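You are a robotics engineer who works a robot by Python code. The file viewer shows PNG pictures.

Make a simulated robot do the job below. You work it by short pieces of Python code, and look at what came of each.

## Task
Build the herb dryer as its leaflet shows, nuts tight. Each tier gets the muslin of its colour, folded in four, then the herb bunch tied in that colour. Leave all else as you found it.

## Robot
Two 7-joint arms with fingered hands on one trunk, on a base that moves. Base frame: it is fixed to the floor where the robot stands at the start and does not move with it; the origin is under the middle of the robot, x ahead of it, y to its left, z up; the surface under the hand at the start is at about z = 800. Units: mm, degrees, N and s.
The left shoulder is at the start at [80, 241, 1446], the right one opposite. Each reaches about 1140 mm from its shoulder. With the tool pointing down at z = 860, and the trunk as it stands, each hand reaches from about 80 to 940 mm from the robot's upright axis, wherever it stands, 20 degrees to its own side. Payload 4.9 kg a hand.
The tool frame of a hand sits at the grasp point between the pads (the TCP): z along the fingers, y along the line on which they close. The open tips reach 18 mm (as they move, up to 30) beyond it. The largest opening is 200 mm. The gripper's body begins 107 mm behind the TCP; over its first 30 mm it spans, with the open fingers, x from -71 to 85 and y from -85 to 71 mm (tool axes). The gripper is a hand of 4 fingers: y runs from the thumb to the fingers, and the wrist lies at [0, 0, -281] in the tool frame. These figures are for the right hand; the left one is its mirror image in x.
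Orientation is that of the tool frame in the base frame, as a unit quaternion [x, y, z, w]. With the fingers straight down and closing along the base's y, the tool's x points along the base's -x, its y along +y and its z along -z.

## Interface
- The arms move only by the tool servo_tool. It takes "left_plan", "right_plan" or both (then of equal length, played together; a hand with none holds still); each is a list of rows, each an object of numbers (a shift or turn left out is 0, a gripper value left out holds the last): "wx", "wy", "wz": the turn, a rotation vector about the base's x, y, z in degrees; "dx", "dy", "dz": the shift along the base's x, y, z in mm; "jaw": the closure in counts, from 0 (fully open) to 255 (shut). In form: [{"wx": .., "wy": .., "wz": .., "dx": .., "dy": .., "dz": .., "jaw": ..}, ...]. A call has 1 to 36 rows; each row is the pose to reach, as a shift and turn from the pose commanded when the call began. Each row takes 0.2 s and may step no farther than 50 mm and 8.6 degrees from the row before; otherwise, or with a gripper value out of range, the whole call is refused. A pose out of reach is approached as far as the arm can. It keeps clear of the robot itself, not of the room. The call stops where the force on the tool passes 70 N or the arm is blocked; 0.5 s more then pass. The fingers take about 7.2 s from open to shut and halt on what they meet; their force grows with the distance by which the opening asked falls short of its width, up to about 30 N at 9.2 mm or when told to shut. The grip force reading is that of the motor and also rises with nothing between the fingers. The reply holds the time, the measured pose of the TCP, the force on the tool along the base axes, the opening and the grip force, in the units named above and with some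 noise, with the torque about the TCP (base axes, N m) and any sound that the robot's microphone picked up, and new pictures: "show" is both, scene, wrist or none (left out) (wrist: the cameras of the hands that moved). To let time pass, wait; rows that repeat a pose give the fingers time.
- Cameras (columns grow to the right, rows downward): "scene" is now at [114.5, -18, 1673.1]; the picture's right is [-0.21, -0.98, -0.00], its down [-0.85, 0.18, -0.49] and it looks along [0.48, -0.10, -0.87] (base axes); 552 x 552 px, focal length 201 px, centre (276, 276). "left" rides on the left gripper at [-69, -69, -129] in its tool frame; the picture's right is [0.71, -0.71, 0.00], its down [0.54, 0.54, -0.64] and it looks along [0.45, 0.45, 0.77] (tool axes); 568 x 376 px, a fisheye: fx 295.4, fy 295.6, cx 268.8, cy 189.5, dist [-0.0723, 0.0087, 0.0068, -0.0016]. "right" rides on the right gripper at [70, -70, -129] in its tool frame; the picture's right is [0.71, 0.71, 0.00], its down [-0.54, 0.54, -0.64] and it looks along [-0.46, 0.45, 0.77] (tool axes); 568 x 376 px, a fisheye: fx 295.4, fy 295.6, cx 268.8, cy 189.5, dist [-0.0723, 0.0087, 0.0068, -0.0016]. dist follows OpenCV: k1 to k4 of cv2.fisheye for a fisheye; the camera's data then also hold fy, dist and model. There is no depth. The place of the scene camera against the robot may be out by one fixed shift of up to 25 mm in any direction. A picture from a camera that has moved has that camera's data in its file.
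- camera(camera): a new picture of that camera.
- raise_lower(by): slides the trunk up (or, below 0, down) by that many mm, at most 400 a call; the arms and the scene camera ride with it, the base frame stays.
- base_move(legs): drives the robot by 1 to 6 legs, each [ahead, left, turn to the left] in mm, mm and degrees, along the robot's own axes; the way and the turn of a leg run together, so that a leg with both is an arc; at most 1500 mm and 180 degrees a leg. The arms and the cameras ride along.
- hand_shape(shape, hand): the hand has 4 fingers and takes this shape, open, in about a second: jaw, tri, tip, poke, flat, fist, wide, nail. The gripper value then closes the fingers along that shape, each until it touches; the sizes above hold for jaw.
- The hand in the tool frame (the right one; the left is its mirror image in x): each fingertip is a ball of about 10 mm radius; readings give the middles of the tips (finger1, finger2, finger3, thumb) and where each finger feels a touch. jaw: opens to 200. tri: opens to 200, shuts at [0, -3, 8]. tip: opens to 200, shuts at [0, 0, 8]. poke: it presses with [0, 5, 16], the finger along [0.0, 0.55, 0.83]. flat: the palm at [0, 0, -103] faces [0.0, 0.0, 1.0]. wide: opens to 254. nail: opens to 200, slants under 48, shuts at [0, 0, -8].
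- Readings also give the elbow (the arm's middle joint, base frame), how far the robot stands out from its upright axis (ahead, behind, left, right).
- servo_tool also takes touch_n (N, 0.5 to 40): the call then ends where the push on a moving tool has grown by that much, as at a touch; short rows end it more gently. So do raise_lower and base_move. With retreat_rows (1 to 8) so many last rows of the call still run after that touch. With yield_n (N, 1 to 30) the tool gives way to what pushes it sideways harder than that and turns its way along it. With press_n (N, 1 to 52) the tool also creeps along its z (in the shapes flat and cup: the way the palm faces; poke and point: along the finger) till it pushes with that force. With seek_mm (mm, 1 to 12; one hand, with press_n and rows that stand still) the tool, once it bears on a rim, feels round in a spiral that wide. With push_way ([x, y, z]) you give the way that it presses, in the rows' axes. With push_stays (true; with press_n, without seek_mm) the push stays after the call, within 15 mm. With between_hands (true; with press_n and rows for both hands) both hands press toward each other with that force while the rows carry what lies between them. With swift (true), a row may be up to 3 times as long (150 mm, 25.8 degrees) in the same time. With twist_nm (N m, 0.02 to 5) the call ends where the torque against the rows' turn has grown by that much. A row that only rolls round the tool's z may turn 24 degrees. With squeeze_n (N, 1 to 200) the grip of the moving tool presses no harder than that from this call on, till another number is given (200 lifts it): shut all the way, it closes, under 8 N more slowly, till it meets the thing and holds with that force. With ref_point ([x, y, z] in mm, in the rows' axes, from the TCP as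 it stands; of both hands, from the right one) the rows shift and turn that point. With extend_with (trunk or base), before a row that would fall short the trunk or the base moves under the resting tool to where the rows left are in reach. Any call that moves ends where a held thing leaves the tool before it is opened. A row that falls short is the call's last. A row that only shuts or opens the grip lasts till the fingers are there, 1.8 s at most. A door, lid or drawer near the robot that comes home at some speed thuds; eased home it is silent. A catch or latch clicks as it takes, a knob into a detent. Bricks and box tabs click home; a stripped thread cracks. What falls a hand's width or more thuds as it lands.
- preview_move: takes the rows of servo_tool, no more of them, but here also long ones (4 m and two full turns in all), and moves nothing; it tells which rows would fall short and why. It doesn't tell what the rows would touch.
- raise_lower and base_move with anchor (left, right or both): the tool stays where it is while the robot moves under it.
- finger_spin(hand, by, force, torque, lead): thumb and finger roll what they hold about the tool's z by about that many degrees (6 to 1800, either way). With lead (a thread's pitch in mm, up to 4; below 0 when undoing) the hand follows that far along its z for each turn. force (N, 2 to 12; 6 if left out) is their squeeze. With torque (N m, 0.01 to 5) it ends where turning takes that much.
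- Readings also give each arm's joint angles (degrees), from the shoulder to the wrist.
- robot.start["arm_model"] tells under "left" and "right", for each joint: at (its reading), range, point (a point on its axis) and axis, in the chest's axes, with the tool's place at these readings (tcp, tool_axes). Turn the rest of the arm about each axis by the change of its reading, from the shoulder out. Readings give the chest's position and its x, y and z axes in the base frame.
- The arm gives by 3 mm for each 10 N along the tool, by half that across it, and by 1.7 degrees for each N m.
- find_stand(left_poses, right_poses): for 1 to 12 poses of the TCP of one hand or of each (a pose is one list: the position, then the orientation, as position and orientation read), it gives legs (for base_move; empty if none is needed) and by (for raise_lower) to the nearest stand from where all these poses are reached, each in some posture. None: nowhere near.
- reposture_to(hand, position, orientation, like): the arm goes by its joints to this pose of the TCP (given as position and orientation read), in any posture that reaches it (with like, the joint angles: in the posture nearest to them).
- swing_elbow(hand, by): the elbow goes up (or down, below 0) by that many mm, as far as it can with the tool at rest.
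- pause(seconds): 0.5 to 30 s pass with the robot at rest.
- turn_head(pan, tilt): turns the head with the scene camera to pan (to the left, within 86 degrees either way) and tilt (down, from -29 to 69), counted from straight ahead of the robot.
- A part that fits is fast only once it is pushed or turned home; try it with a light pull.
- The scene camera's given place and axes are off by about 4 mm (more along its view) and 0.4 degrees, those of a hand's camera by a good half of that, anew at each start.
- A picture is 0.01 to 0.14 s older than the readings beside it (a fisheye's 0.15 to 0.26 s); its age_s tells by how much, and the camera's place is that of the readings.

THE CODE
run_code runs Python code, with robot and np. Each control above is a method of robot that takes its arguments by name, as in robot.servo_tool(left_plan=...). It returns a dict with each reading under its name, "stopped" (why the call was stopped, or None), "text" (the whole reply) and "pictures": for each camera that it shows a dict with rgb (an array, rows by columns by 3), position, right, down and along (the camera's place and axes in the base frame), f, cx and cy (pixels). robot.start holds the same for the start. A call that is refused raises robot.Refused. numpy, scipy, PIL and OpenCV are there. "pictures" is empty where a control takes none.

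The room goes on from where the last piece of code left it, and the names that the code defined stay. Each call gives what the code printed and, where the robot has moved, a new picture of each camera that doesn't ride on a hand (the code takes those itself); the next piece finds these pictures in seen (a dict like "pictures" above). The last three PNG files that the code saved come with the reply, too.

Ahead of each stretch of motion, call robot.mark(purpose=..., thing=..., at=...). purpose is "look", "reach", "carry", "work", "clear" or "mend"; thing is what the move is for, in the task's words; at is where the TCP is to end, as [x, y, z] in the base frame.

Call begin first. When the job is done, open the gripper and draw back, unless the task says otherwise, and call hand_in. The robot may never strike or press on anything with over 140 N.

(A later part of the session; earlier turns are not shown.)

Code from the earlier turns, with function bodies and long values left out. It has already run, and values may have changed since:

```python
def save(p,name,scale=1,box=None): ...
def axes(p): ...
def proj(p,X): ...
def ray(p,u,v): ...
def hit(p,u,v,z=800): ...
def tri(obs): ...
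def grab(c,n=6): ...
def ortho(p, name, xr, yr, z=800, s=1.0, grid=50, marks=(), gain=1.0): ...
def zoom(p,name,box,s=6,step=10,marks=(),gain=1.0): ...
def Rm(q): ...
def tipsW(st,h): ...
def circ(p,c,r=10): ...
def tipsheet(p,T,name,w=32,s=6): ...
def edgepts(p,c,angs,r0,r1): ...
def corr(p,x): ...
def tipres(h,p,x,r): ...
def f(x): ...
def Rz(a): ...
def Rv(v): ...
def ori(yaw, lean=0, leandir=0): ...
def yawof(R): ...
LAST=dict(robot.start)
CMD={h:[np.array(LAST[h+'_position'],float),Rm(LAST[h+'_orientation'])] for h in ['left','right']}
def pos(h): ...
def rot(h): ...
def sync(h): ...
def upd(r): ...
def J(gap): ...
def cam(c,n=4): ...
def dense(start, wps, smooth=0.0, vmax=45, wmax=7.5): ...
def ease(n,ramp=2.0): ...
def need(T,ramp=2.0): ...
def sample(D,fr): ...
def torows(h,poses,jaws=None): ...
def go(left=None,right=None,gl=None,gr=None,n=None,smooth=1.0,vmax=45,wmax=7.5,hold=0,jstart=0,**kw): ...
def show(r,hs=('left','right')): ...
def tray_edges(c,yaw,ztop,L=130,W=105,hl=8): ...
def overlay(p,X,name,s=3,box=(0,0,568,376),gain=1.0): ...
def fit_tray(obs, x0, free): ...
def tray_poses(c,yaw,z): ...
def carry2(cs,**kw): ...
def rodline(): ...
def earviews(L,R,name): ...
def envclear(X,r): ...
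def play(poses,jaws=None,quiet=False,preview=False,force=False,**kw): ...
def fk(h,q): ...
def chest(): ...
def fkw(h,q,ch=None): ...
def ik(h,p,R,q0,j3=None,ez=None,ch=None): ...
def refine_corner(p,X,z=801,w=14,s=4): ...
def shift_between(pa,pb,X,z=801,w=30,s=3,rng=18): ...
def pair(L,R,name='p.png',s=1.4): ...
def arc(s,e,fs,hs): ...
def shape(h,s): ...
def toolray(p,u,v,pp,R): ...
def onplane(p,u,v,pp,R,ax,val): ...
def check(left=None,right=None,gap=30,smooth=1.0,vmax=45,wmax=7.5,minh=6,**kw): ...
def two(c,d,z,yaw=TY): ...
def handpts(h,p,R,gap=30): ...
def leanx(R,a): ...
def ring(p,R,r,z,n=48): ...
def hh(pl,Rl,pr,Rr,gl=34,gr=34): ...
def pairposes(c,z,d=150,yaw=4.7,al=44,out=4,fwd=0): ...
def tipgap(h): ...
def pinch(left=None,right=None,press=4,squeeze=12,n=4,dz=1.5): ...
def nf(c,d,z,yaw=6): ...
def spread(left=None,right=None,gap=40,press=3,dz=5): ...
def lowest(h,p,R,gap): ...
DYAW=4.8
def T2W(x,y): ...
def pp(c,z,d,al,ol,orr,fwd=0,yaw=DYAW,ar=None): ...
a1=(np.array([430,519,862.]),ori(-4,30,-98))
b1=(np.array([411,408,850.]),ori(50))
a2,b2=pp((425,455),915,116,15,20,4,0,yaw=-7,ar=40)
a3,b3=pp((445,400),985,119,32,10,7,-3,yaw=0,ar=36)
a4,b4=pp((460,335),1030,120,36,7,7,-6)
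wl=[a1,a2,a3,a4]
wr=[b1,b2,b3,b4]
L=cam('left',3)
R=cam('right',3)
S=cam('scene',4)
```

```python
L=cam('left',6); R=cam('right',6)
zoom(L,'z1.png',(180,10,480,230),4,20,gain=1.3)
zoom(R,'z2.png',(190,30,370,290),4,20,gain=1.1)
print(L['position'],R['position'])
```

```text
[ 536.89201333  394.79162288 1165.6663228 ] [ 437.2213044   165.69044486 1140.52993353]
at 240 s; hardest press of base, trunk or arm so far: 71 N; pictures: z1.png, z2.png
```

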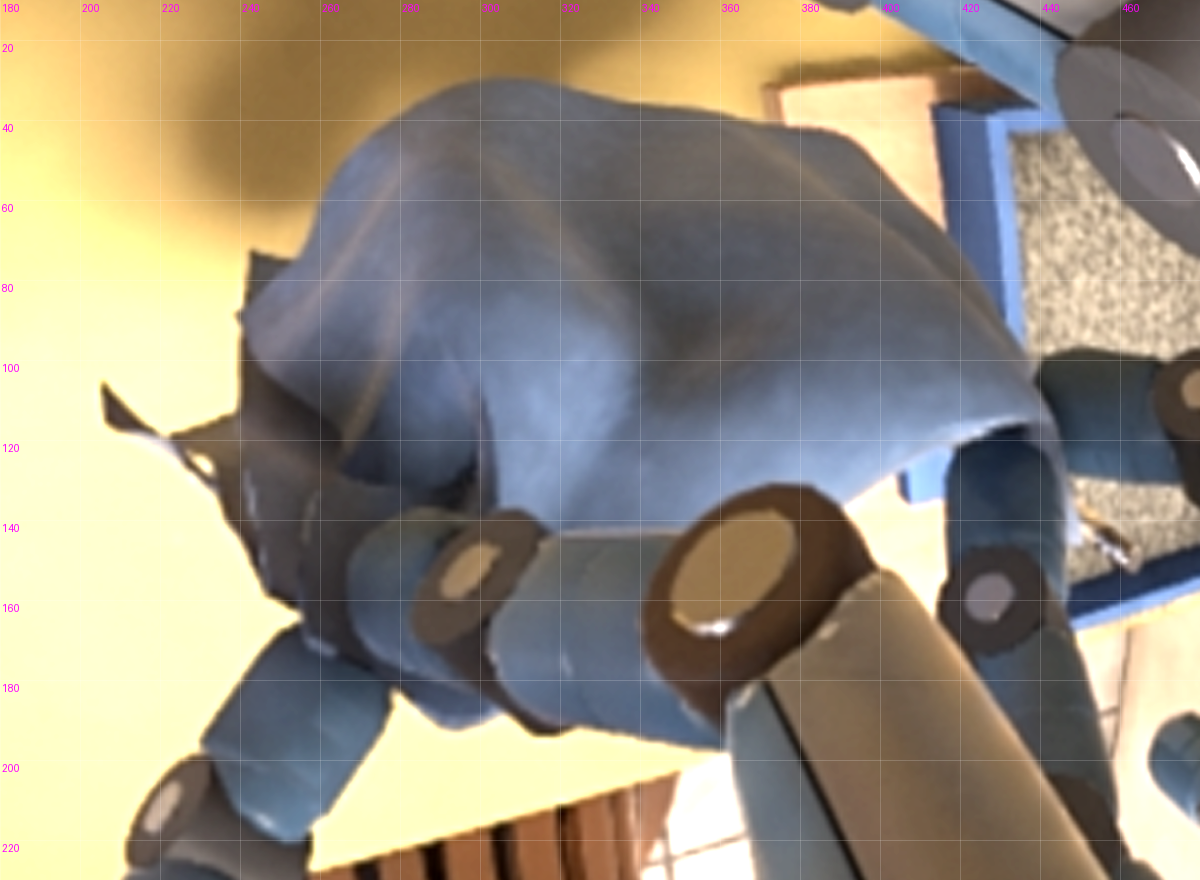

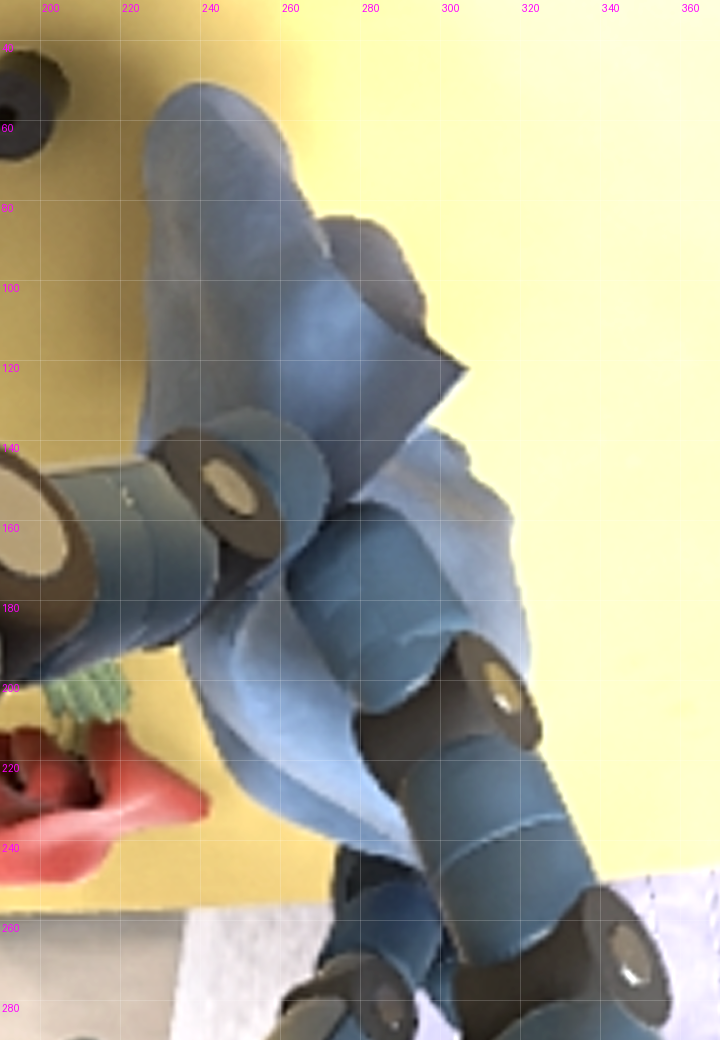

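```python
robot.mark(purpose='carry',thing='blue muslin',at=[540,85,1030])
r=upd(robot.base_move(legs=[[86.4,-308.1,0]])); show(r); sync('left'); sync('right')
print(tipgap('left'),tipgap('right'))
path=[(132,990,-6),(120,968,-7),(75,957,-8),(25,935,-8),(-25,897,-8),(-64,868,-8)]
W=[pp(T2W(x,-16),z,126,36,7,7,f) for x,z,f in path]
wl=[w[0] for w in W]; wr=[w[1] for w in W]
check(wl,wr,gap=10,smooth=0.6)
go(left=wl,right=wr,smooth=0.6,vmax=20,preview=True)
L=cam('left',3); R=cam('right',3); pair(L,R,'p.png',1.6)
```

```text
t 242.6 stopped: None base [-68.4, 84.6, -0.3] chest z 1565.7
  left [540.5, 83.4, 1029.7] yaw 35.7 z [ 0.11  -0.107 -0.988] F [-1.2, 0.3, -1.2] gap 10.3 gf 12.0 elb [377.0, 505.1, 1371.0] J [32, 65, -104, 104, -122, 77, 24]
  right [550.5, -36.7, 1026.9] yaw 37.2 z [ 0.089  0.129 -0.988] F [0.4, 1.0, -1.1] gap 0.0 gf 11.6 elb [275.0, -407.0, 1306.0] J [50, 55, -98, 107, 54, -84, -68]
19.5 17.8
clearance {'hands': (12, 0), 'Lrodl': (33, 40), 'Ltier': (12, 40), 'Lboard': (31, 40), 'Rrodr': (-1, 13), 'Rtier': (15, 32), 'Rboard': (33, 40)}
every row is in reach
at 243 s; hardest press of base, trunk or arm so far: 71 N; pictures: scene, p.png
```

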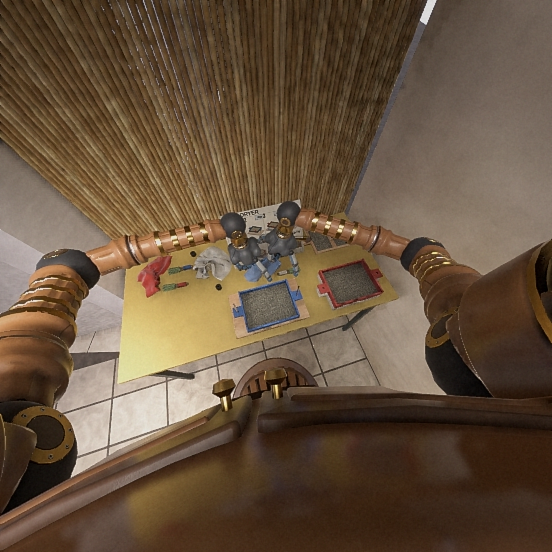

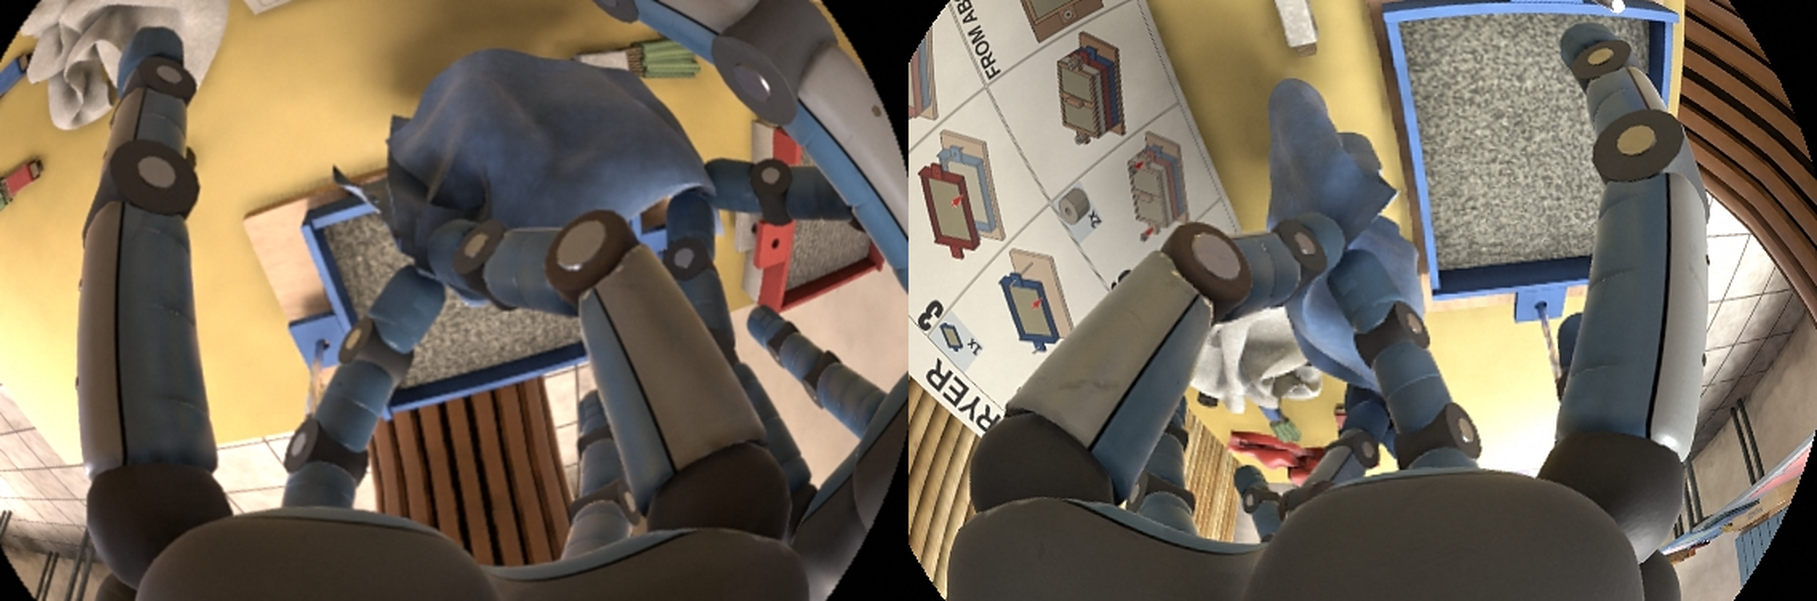

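```python
robot.mark(purpose='carry',thing='blue muslin',at=[*T2W(-64,0),868])
path=[(134,990,-6),(120,968,-7),(75,957,-8),(25,935,-8)]
W=[pp(T2W(x,2),z,126,36,7,7,f) for x,z,f in path]
wl=[w[0] for w in W]; wr=[w[1] for w in W]
check(wl,wr,gap=10,smooth=0.6)
r=go(left=wl,right=wr,smooth=0.6,vmax=22,hold=1)
print(tipgap('left'),tipgap('right'))
L=cam('left',3); R=cam('right',3); pair(L,R,'p.png',1.6)
```

```text
clearance {'hands': (12, 0), 'Lrodl': (26, 40), 'Rrodr': (17, 22)}
t 245.1 stopped: None base [-68.4, 84.7, -0.3] chest z 1566.0
  left [427.6, 104.7, 935.1] yaw 35.5 z [ 0.142 -0.109 -0.984] F [-1.2, -1.6, -0.2] gap 10.2 gf 12.0 elb [316.0, 534.0, 1307.0] J [40, 57, -119, 113, -140, 74, 33]
  right [438.1, -19.8, 935.1] yaw 36.7 z [ 0.128  0.133 -0.983] F [-0.2, 2.4, -1.0] gap 0.0 gf 12.0 elb [197.0, -417.0, 1254.0] J [61, 48, -117, 115, 38, -78, -61]
19.5 20.6
at 245 s; hardest press of base, trunk or arm so far: 71 N; pictures: scene, p.png
```

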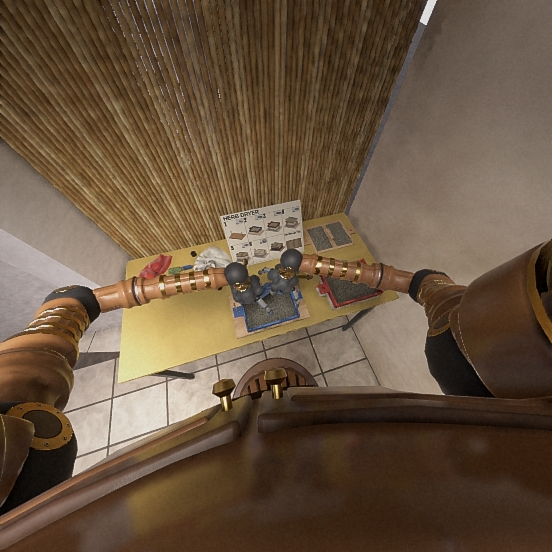

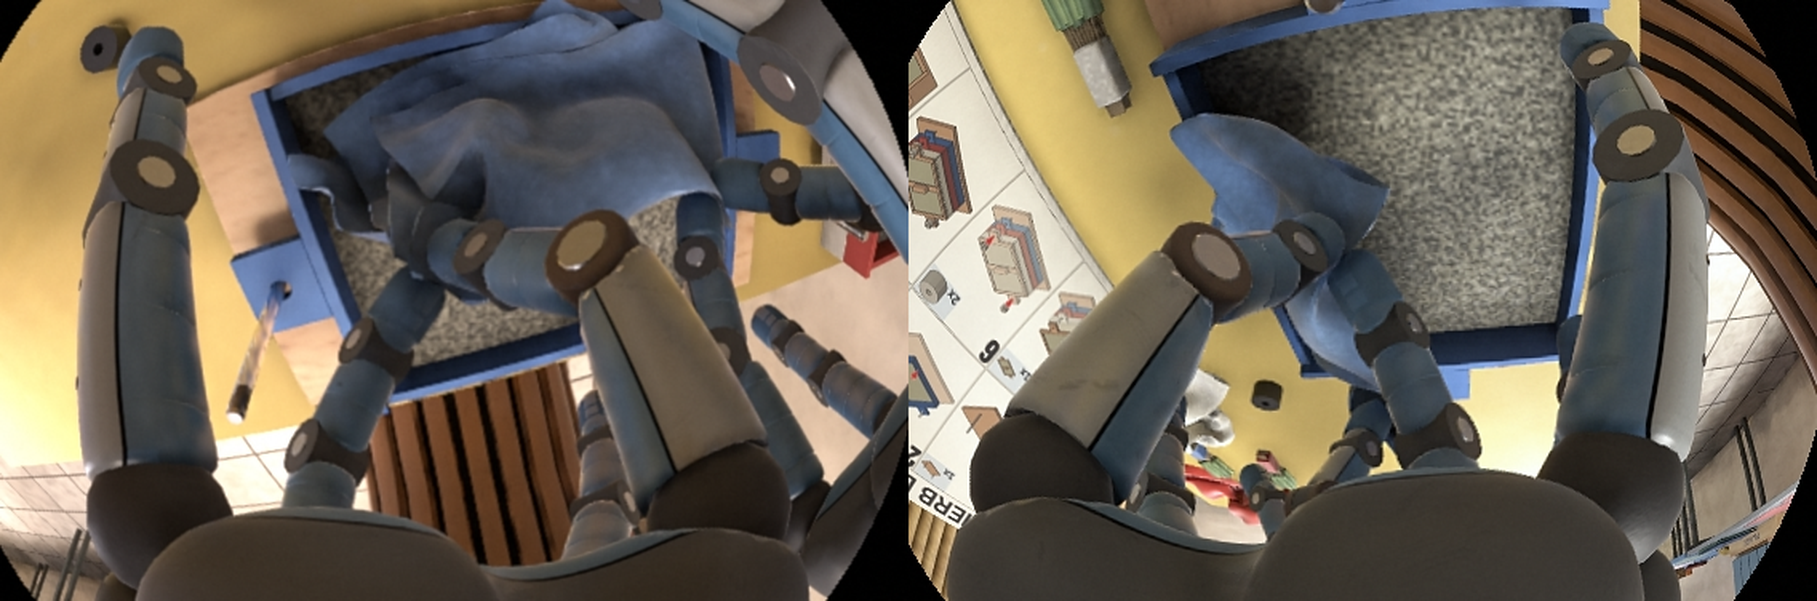

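```python
path=[(-25,-8,900,-8),(-64,-16,868,-8)]
W=[pp(T2W(x,y),z,126,36,7,7,f) for x,y,z,f in path]
wl=[w[0] for w in W]; wr=[w[1] for w in W]
check(wl,wr,gap=10,smooth=0.6)
r=go(left=wl,right=wr,smooth=0.6,vmax=20,hold=1)
print(tipgap('left'),tipgap('right'))
L=cam('left',3); R=cam('right',3); pair(L,R,'p.png',1.6)
```

```text
clearance {'hands': (19, 40), 'Lrodl': (26, 0), 'Ltier': (12, 40), 'Lboard': (31, 40), 'Rrodr': (12, 25), 'Rtier': (15, 21), 'Rboard': (33, 40)}
t 247.2 stopped: None base [-68.4, 84.7, -0.3] chest z 1565.4
  left [340.5, 79.2, 867.7] yaw 35.5 z [ 0.144 -0.108 -0.984] F [-0.5, -1.3, -0.4] gap 10.2 gf 12.0 elb [286.0, 509.0, 1259.0] J [40, 50, -128, 112, -151, 73, 40]
  right [350.2, -45.8, 868.2] yaw 36.7 z [ 0.128  0.133 -0.983] F [0.5, 3.3, -1.9] gap 0.0 gf 12.7 elb [137.0, -445.0, 1248.0] J [72, 48, -134, 117, 29, -71, -58]
19.5 20.6
at 247 s; hardest press of base, trunk or arm so far: 71 N; pictures: scene, p.png
```

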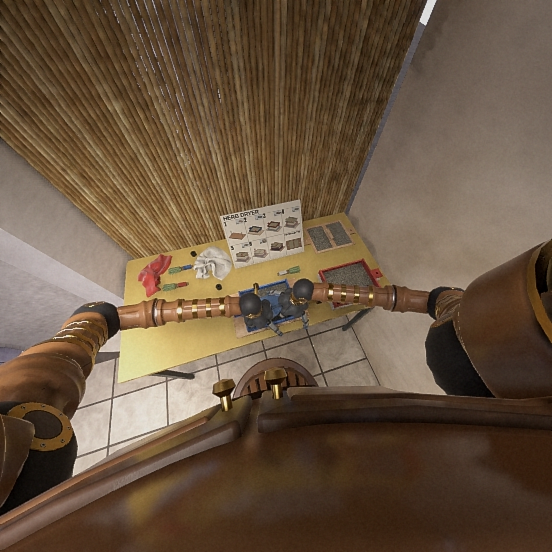

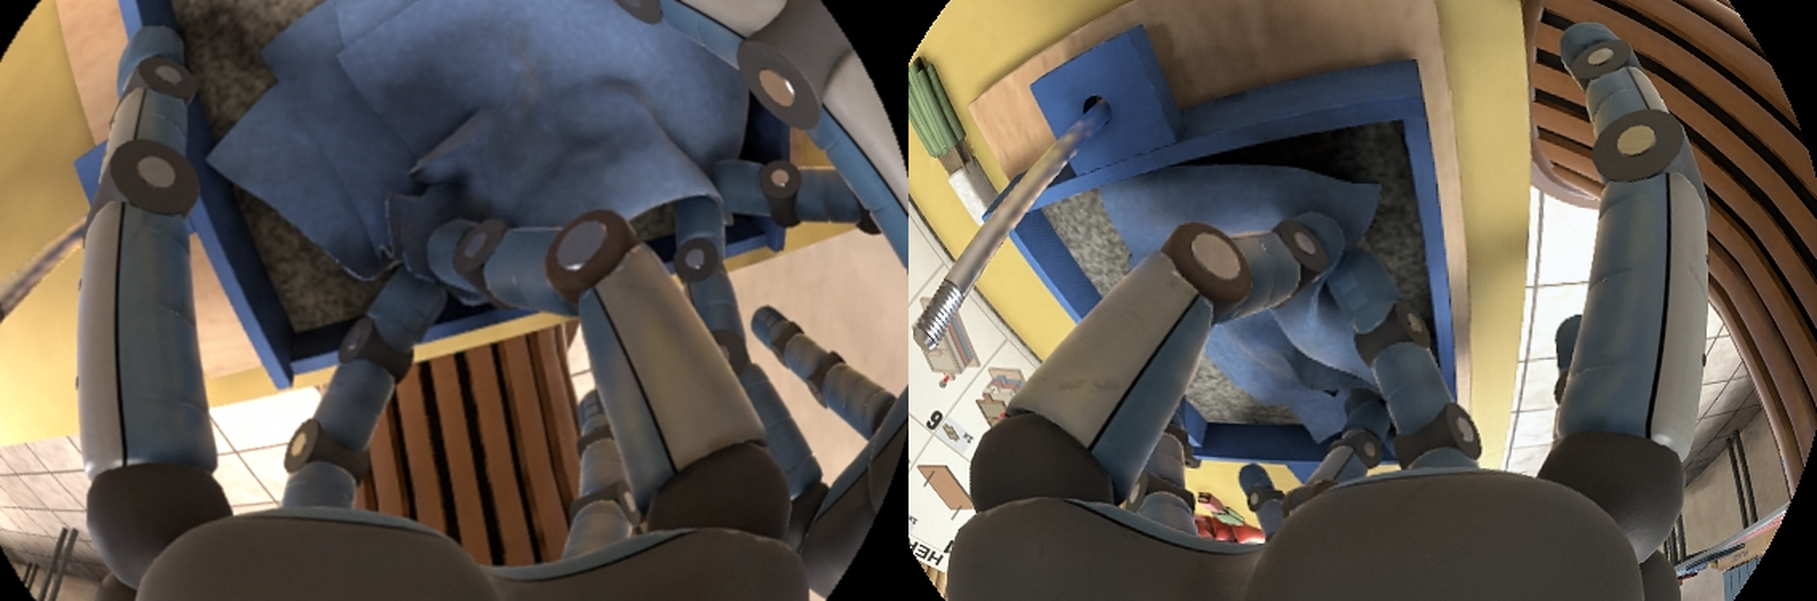

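```python
L=cam('left',6); R=cam('right',6)
ortho(L,'o1.png',(290,530),(-100,180),826,3.5,20,gain=1.8)
ortho(R,'o2.png',(290,530),(-100,180),826,3.5,20,gain=1.8)
```

```text
at 247 s; hardest press of base, trunk or arm so far: 71 N; pictures: o1.png, o2.png
```

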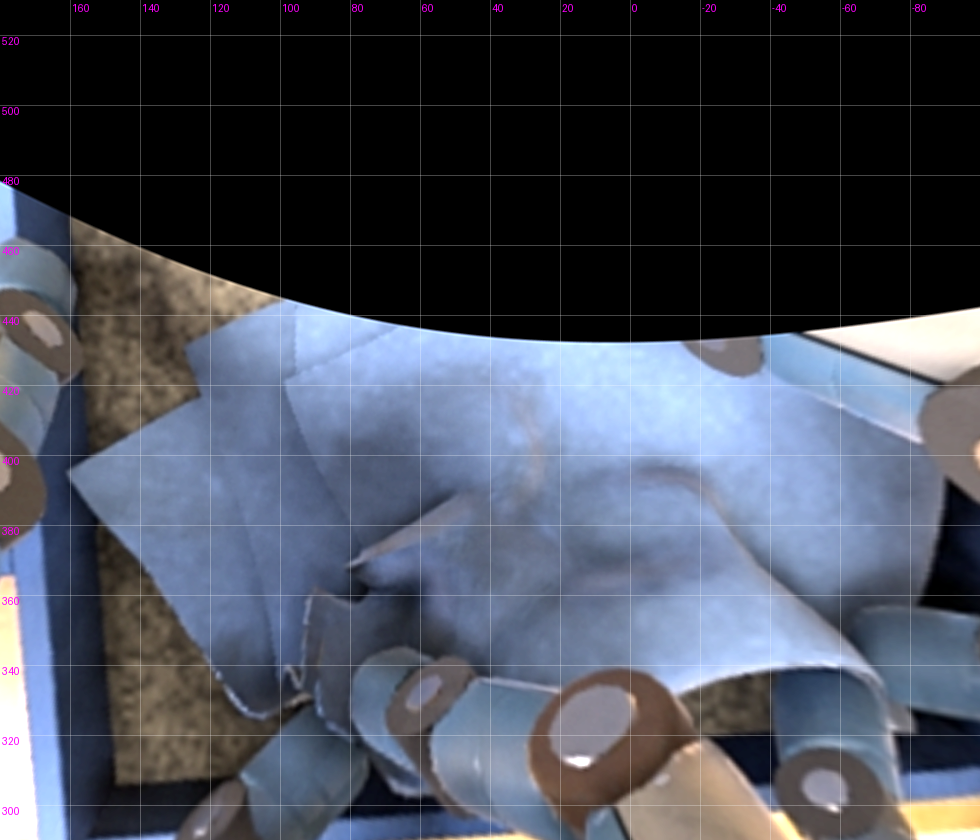

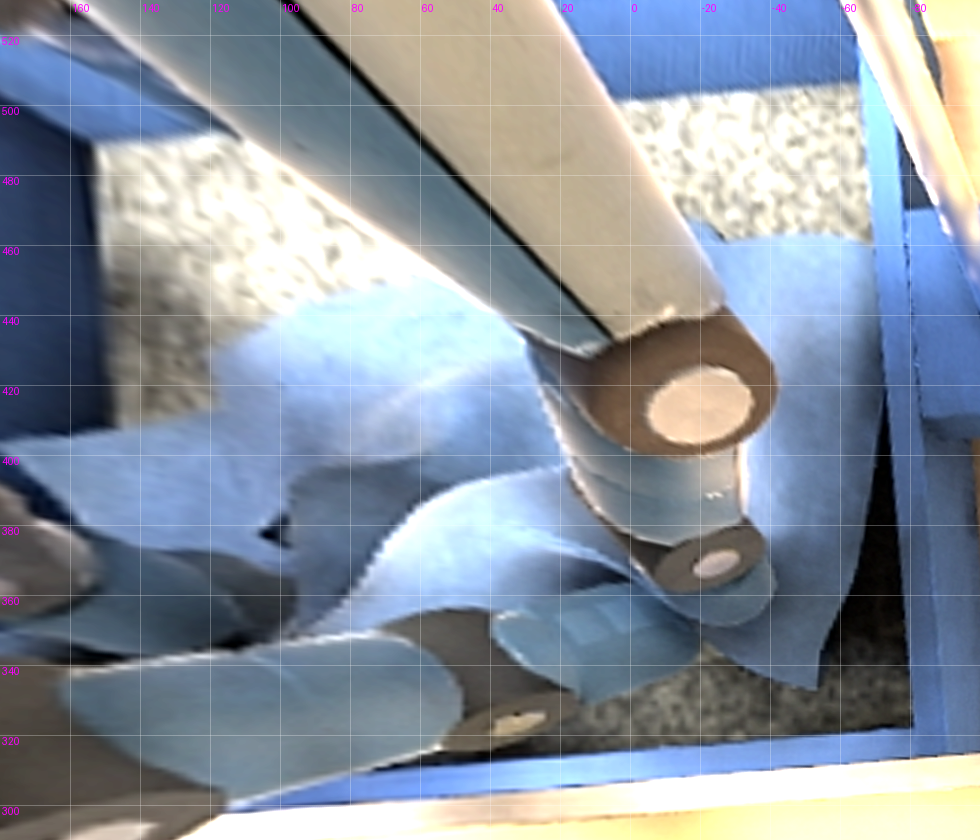

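```python
for al in (55,62,69,76):
  for ar in (32,45):
    out=[]
    for ol,orr in ((10,10),(16,10),(16,16),(22,16)):
        a,b=pp(T2W(60,-8),950,126,al,ol,orr,-6,ar=ar)
        out.append((ol,orr,round(hh(*a,*b,10,10))))
    print(al,ar,out)
```

```text
55 32 [(10, 10, 20), (16, 10, 23), (16, 16, 26), (22, 16, 28)]
55 45 [(10, 10, 15), (16, 10, 17), (16, 16, 21), (22, 16, 23)]
62 32 [(10, 10, 8), (16, 10, 11), (16, 16, 13), (22, 16, 15)]
62 45 [(10, 10, 2), (16, 10, 4), (16, 16, 8), (22, 16, 9)]
69 32 [(10, 10, -4), (16, 10, -2), (16, 16, 0), (22, 16, 2)]
69 45 [(10, 10, -10), (16, 10, -8), (16, 16, -4), (22, 16, -4)]
76 32 [(10, 10, -15), (16, 10, -14), (16, 16, -13), (22, 16, -11)]
76 45 [(10, 10, -19), (16, 10, -19), (16, 16, -15), (22, 16, -16)]
at 247 s; hardest press of base, trunk or arm so far: 71 N; pictures: none, as the robot has not moved
```

```python
robot.mark(purpose='mend',thing='blue muslin',at=[*T2W(134,-6),1000])
W=[pp(T2W(-40,-10),915,126,36,7,7,-6,ar=32),pp(T2W(10,-6),975,126,42,10,10,-4,ar=32),pp(T2W(70,-6),1020,126,58,15,13,0,ar=32),pp(T2W(136,-6),1012,127,61,16,14,0,ar=32)]
wl=[w[0] for w in W]; wr=[w[1] for w in W]
check(wl,wr,gap=10,smooth=0.8)
r=go(left=wl,right=wr,smooth=0.8,vmax=35,hold=2)
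print(tipgap('left'),tipgap('right'))
L=cam('left',3); R=cam('right',3); pair(L,R,'p.png',1.6)
S=cam('scene',4); zoom(S,'z1.png',(200,200,340,330),7,0)
```

```text
clearance {'hands': (14, 40), 'Lrodl': (33, 0), 'Ltier': (12, 0), 'Lboard': (31, 0), 'Rrodr': (14, 9), 'Rtier': (16, 0), 'Rboard': (33, 0)}
t 249.8 stopped: None base [-68.4, 84.7, -0.3] chest z 1566.0
  left [538.6, 107.4, 1012.7] yaw 61.9 z [ 0.023 -0.274 -0.962] F [-0.8, -0.6, -0.5] gap 10.2 gf 11.9 elb [319.0, 542.0, 1317.0] J [42, 57, -100, 103, -119, 74, 35]
  right [549.0, -19.5, 1012.4] yaw 32.9 z [-0.017  0.237 -0.971] F [0.3, 2.2, -1.2] gap 0.0 gf 12.0 elb [271.0, -394.0, 1290.0] J [49, 52, -95, 101, 61, -83, -70]
19.8 18.7
at 251 s; hardest press of base, trunk or arm so far: 71 N; pictures: scene, p.png, z1.png
```

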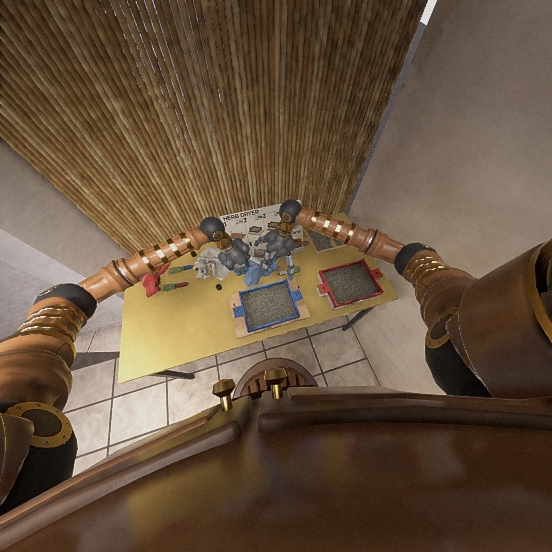

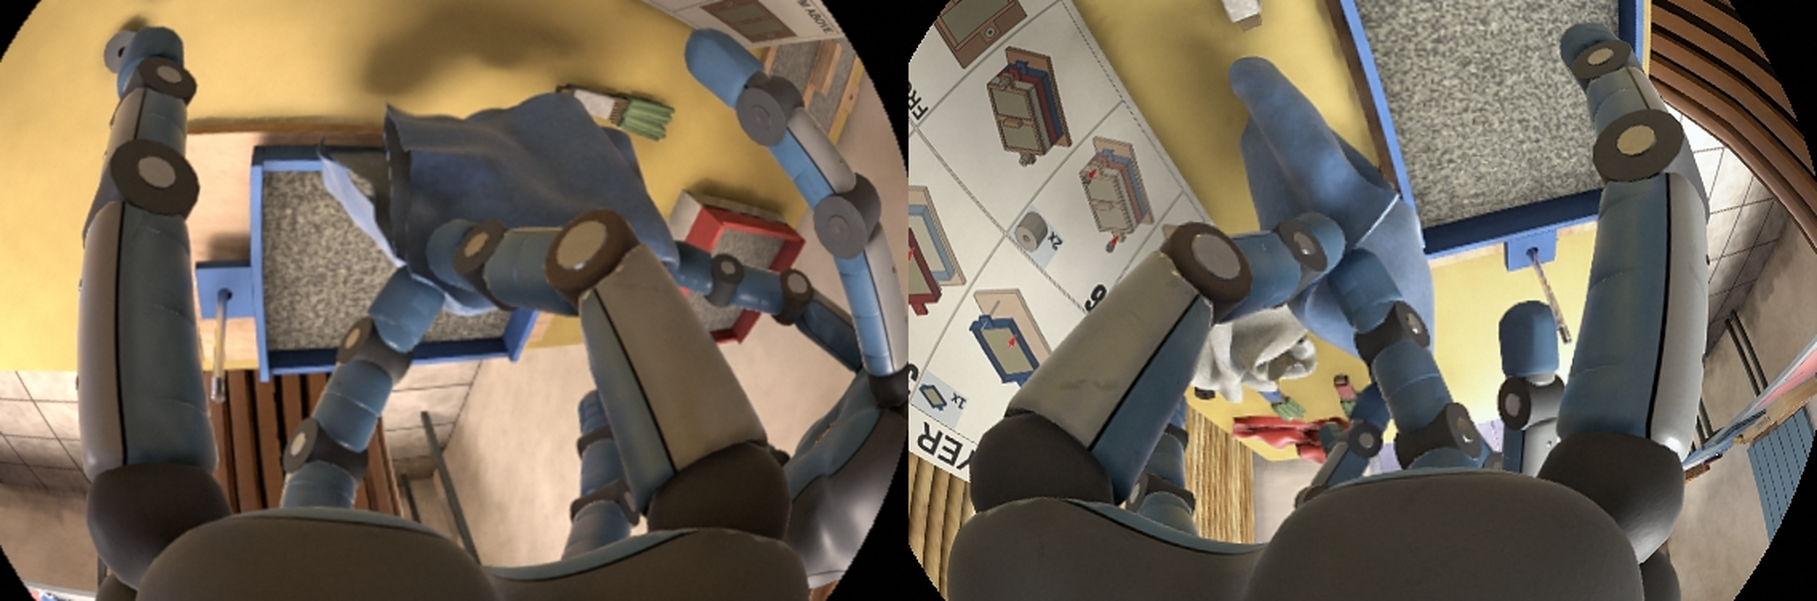

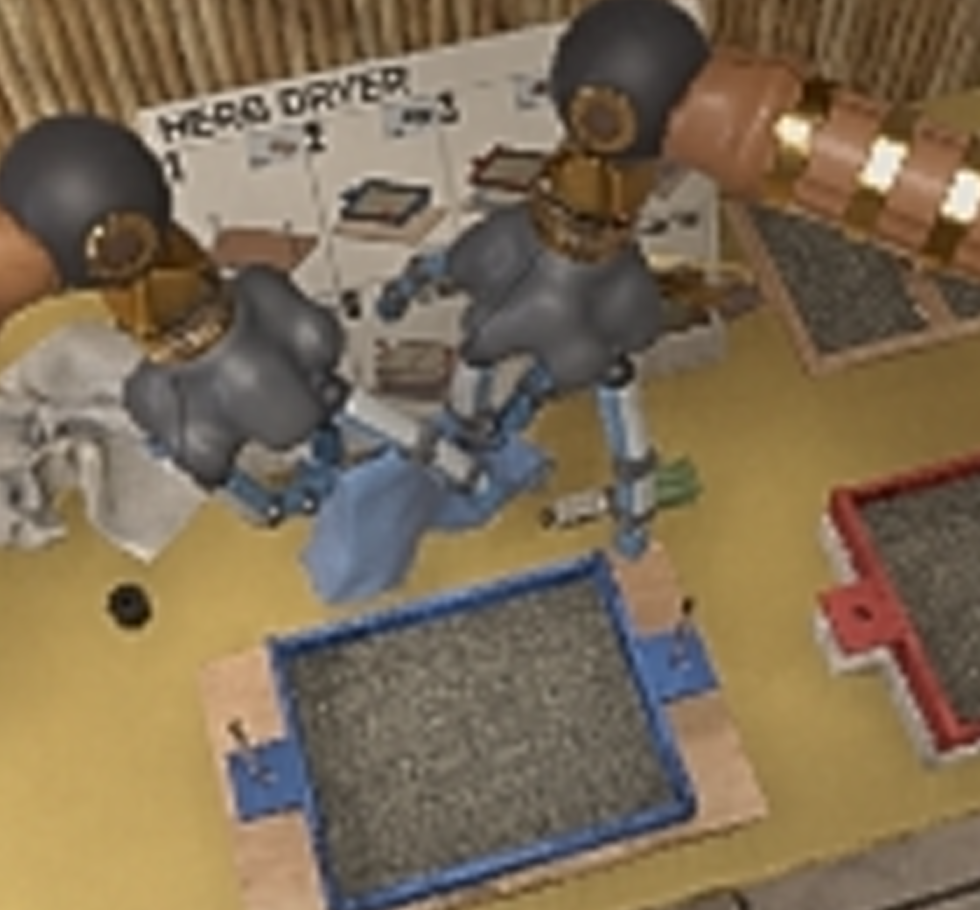

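```python
robot.mark(purpose='carry',thing='blue muslin',at=[*T2W(-64,-12),868])
W=[pp(T2W(136,-6),985,127,61,16,14,0,ar=30),pp(T2W(120,-6),963,127,61,16,12,-2,ar=29),pp(T2W(75,-7),948,127,61,16,12,-4,ar=30),pp(T2W(25,-8),925,127,61,15,12,-7,ar=34),pp(T2W(-25,-10),897,127,56,11,10,-9,ar=38),pp(T2W(-64,-14),870,126,42,7,8,-9,ar=40)]
wl=[w[0] for w in W]; wr=[w[1] for w in W]
b=check(wl,wr,gap=10,smooth=0.6)
assert min(v[0] for v in b.values())>=6
r=go(left=wl,right=wr,smooth=0.6,vmax=20,hold=1)
print(tipgap('left'),tipgap('right'))
L=cam('left',4); R=cam('right',4); pair(L,R,'p.png',1.6)
ortho(L,'o1.png',(290,530),(-100,180),826,3.5,20,gain=1.8)
ortho(R,'o2.png',(290,530),(-100,180),826,3.5,20,gain=1.4)
```

```text
clearance {'hands': (14, 0), 'Lrodl': (12, 31), 'Ltier': (8, 40), 'Lboard': (33, 40), 'Rrodr': (6, 32), 'Rtier': (9, 32), 'Rboard': (32, 37)}
t 254.3 stopped: None base [-68.4, 84.7, -0.3] chest z 1565.6
  left [339.7, 81.6, 870.3] yaw 41.3 z [ 0.162 -0.109 -0.981] F [-1.3, 0.5, -0.4] gap 10.2 gf 12.1 elb [268.0, 515.0, 1247.1] J [42, 48, -128, 113, -154, 75, 44]
  right [350.5, -43.4, 870.5] yaw 40.7 z [ 0.139  0.151 -0.979] F [0.4, 2.2, -2.4] gap 0.0 gf 12.9 elb [130.0, -447.0, 1247.0] J [73, 48, -134, 117, 28, -70, -62]
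19.7 18.7
at 254 s; hardest press of base, trunk or arm so far: 71 N; pictures: scene, p.png, o1.png, o2.png
```

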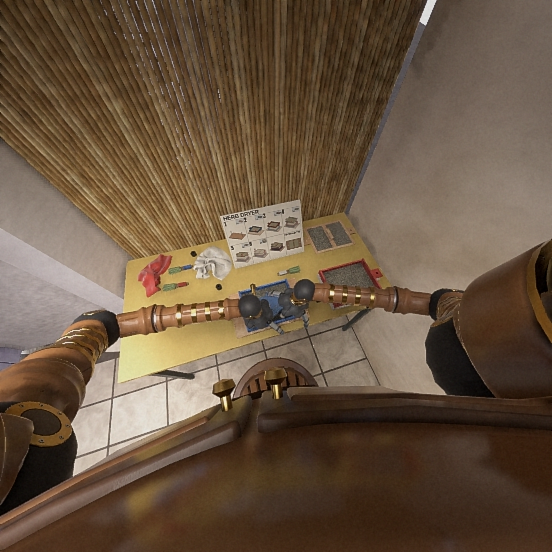

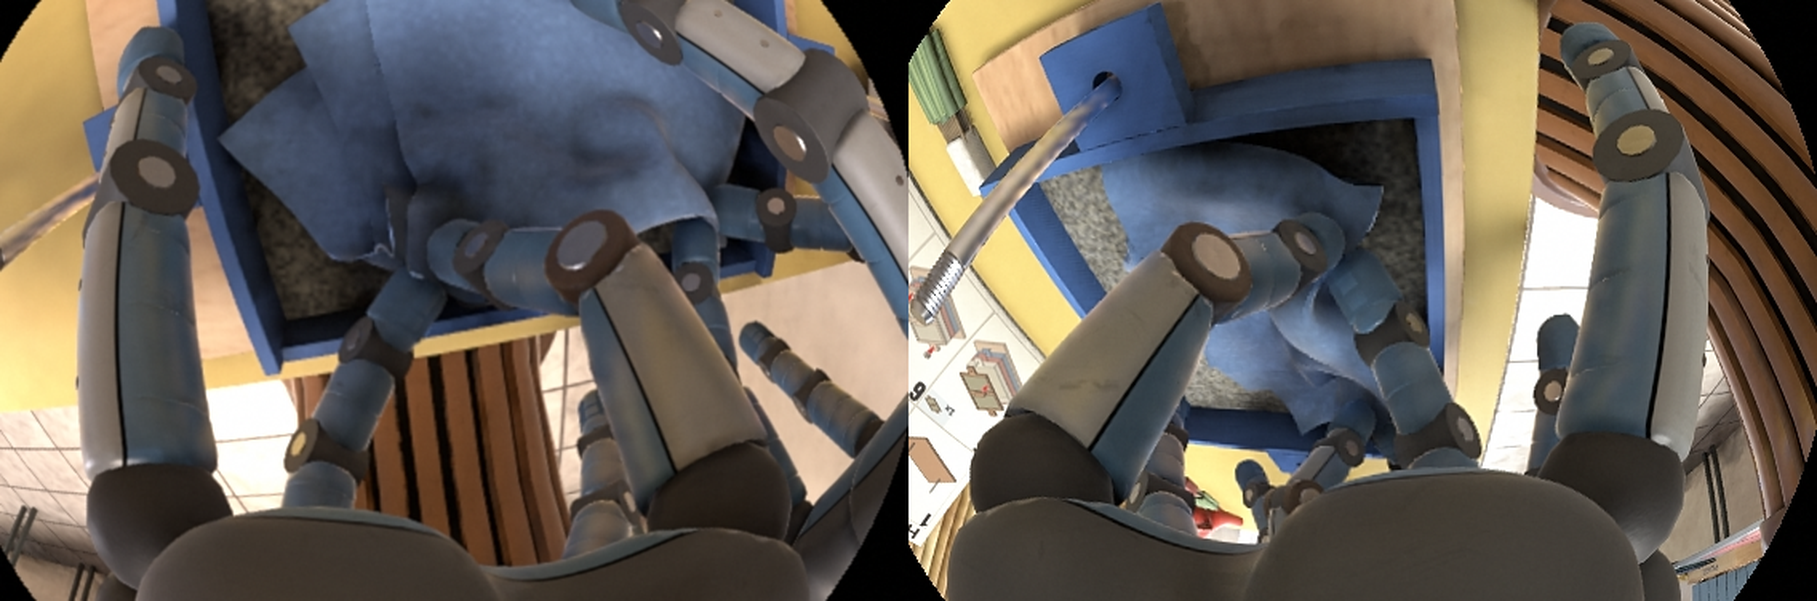

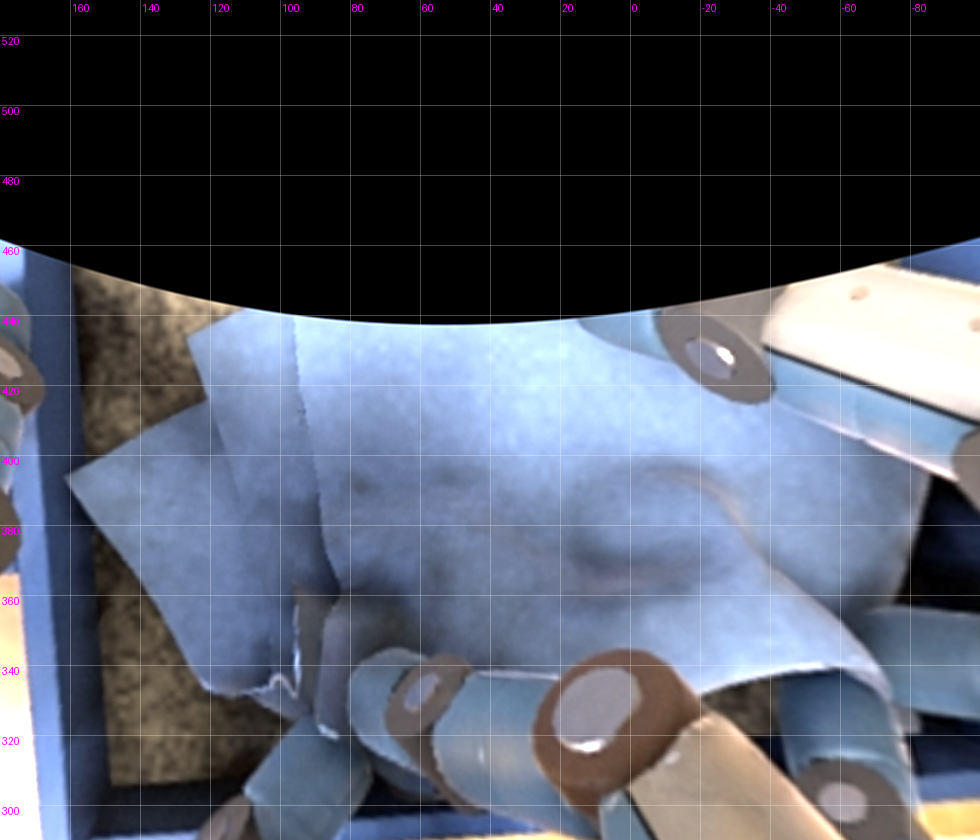

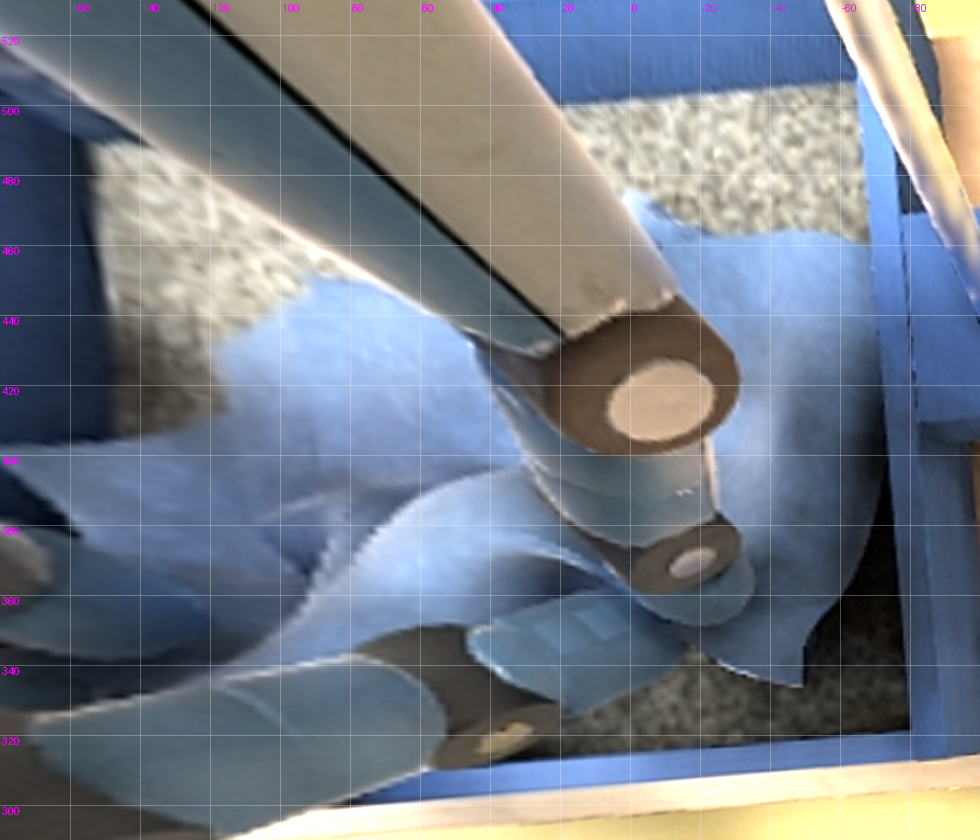

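```python
oy=-12
W1=[pp(T2W(-50,-10),915,126,38,7,7,-6,ar=34),pp(T2W(-50,-10),985,126,40,10,10,0,ar=32),pp(T2W(-85,oy),1032,126,50,12,12,5,ar=32),pp(T2W(-138,oy),1020,127,56,13,13,7,ar=34)]
W2=[pp(T2W(-140,oy),990,127,50,12,12,7,ar=36),pp(T2W(-120,oy-3),965,127,41,10,12,6,ar=38),pp(T2W(-75,oy-3),950,127,41,10,12,6,ar=38),pp(T2W(-25,oy),927,127,52,12,10,7,ar=38),pp(T2W(25,oy),900,127,55,12,8,9,ar=36),pp(T2W(64,oy),870,126,54,10,7,9,ar=32)]
W=W1+W2
wl=[w[0] for w in W]; wr=[w[1] for w in W]
b=check(wl,wr,gap=10,smooth=0.6)
go(left=wl,right=wr,smooth=0.6,vmax=30,preview=True)
```

```text
clearance {'hands': (18, 1), 'Lrodl': (19, 27), 'Ltier': (-1, 37), 'Lboard': (18, 39), 'Rrodr': (10, 31), 'Rtier': (11, 40), 'Rboard': (33, 40)}
every row is in reach
at 254 s; hardest press of base, trunk or arm so far: 71 N; pictures: scene
```

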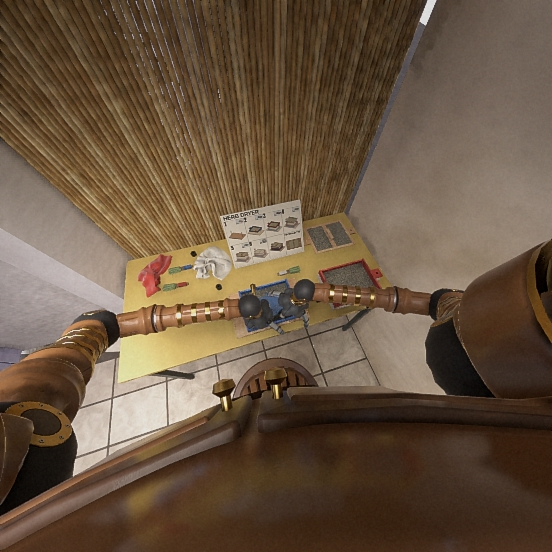

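```python
robot.mark(purpose='mend',thing='blue muslin',at=[*T2W(64,-12),870])
W2=[pp(T2W(-140,oy),990,127,52,12,12,7,ar=36),pp(T2W(-120,oy-3),965,127,43,10,12,6,ar=38),pp(T2W(-75,oy-3),950,127,43,10,12,6,ar=38),pp(T2W(-25,oy),927,127,50,10,10,5,ar=38),pp(T2W(25,oy),901,127,49,8,8,5,ar=35),pp(T2W(64,oy),871,126,46,7,7,8,ar=32)]
W=W1+W2
wl=[w[0] for w in W]; wr=[w[1] for w in W]
b=check(wl,wr,gap=10,smooth=0.6)
assert min(v[0] for v in b.values())>=6
r=go(left=wl[:4],right=wr[:4],smooth=0.8,vmax=35,hold=1,quiet=True)
r=go(left=wl[4:],right=wr[4:],smooth=0.6,vmax=20,hold=1)
print(tipgap('left'),tipgap('right'))
L=cam('left',4); R=cam('right',4); pair(L,R,'p.png',1.6)
ortho(L,'o1.png',(290,530),(-100,180),826,3.5,20,gain=1.5)
S=cam('scene',6); ortho(S,'o2.png',(290,530),(-100,180),826,3.5,20,gain=1.3)
```

```text
clearance {'hands': (17, 40), 'Lrodl': (16, 27), 'Ltier': (8, 0), 'Lboard': (31, 39), 'Rrodr': (10, 31), 'Rtier': (10, 40), 'Rboard': (34, 40)}
t 260.2 stopped: None base [-68.4, 84.7, -0.3] chest z 1565.7
  left [467.6, 94.5, 871.0] yaw 46.7 z [-0.129 -0.134 -0.983] F [1.0, -0.2, 1.1] gap 10.2 gf 11.8 elb [319.0, 484.0, 1276.0] J [34, 51, -108, 90, -120, 72, 21]
  right [477.9, -30.4, 871.1] yaw 31.4 z [-0.145  0.11  -0.983] F [0.5, 2.6, -0.2] gap 0.0 gf 12.2 elb [240.0, -359.0, 1239.0] J [49, 44, -104, 92, 54, -82, -72]
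19.8 18.7
at 260 s; hardest press of base, trunk or arm so far: 71 N; pictures: scene, p.png, o1.png, o2.png
```

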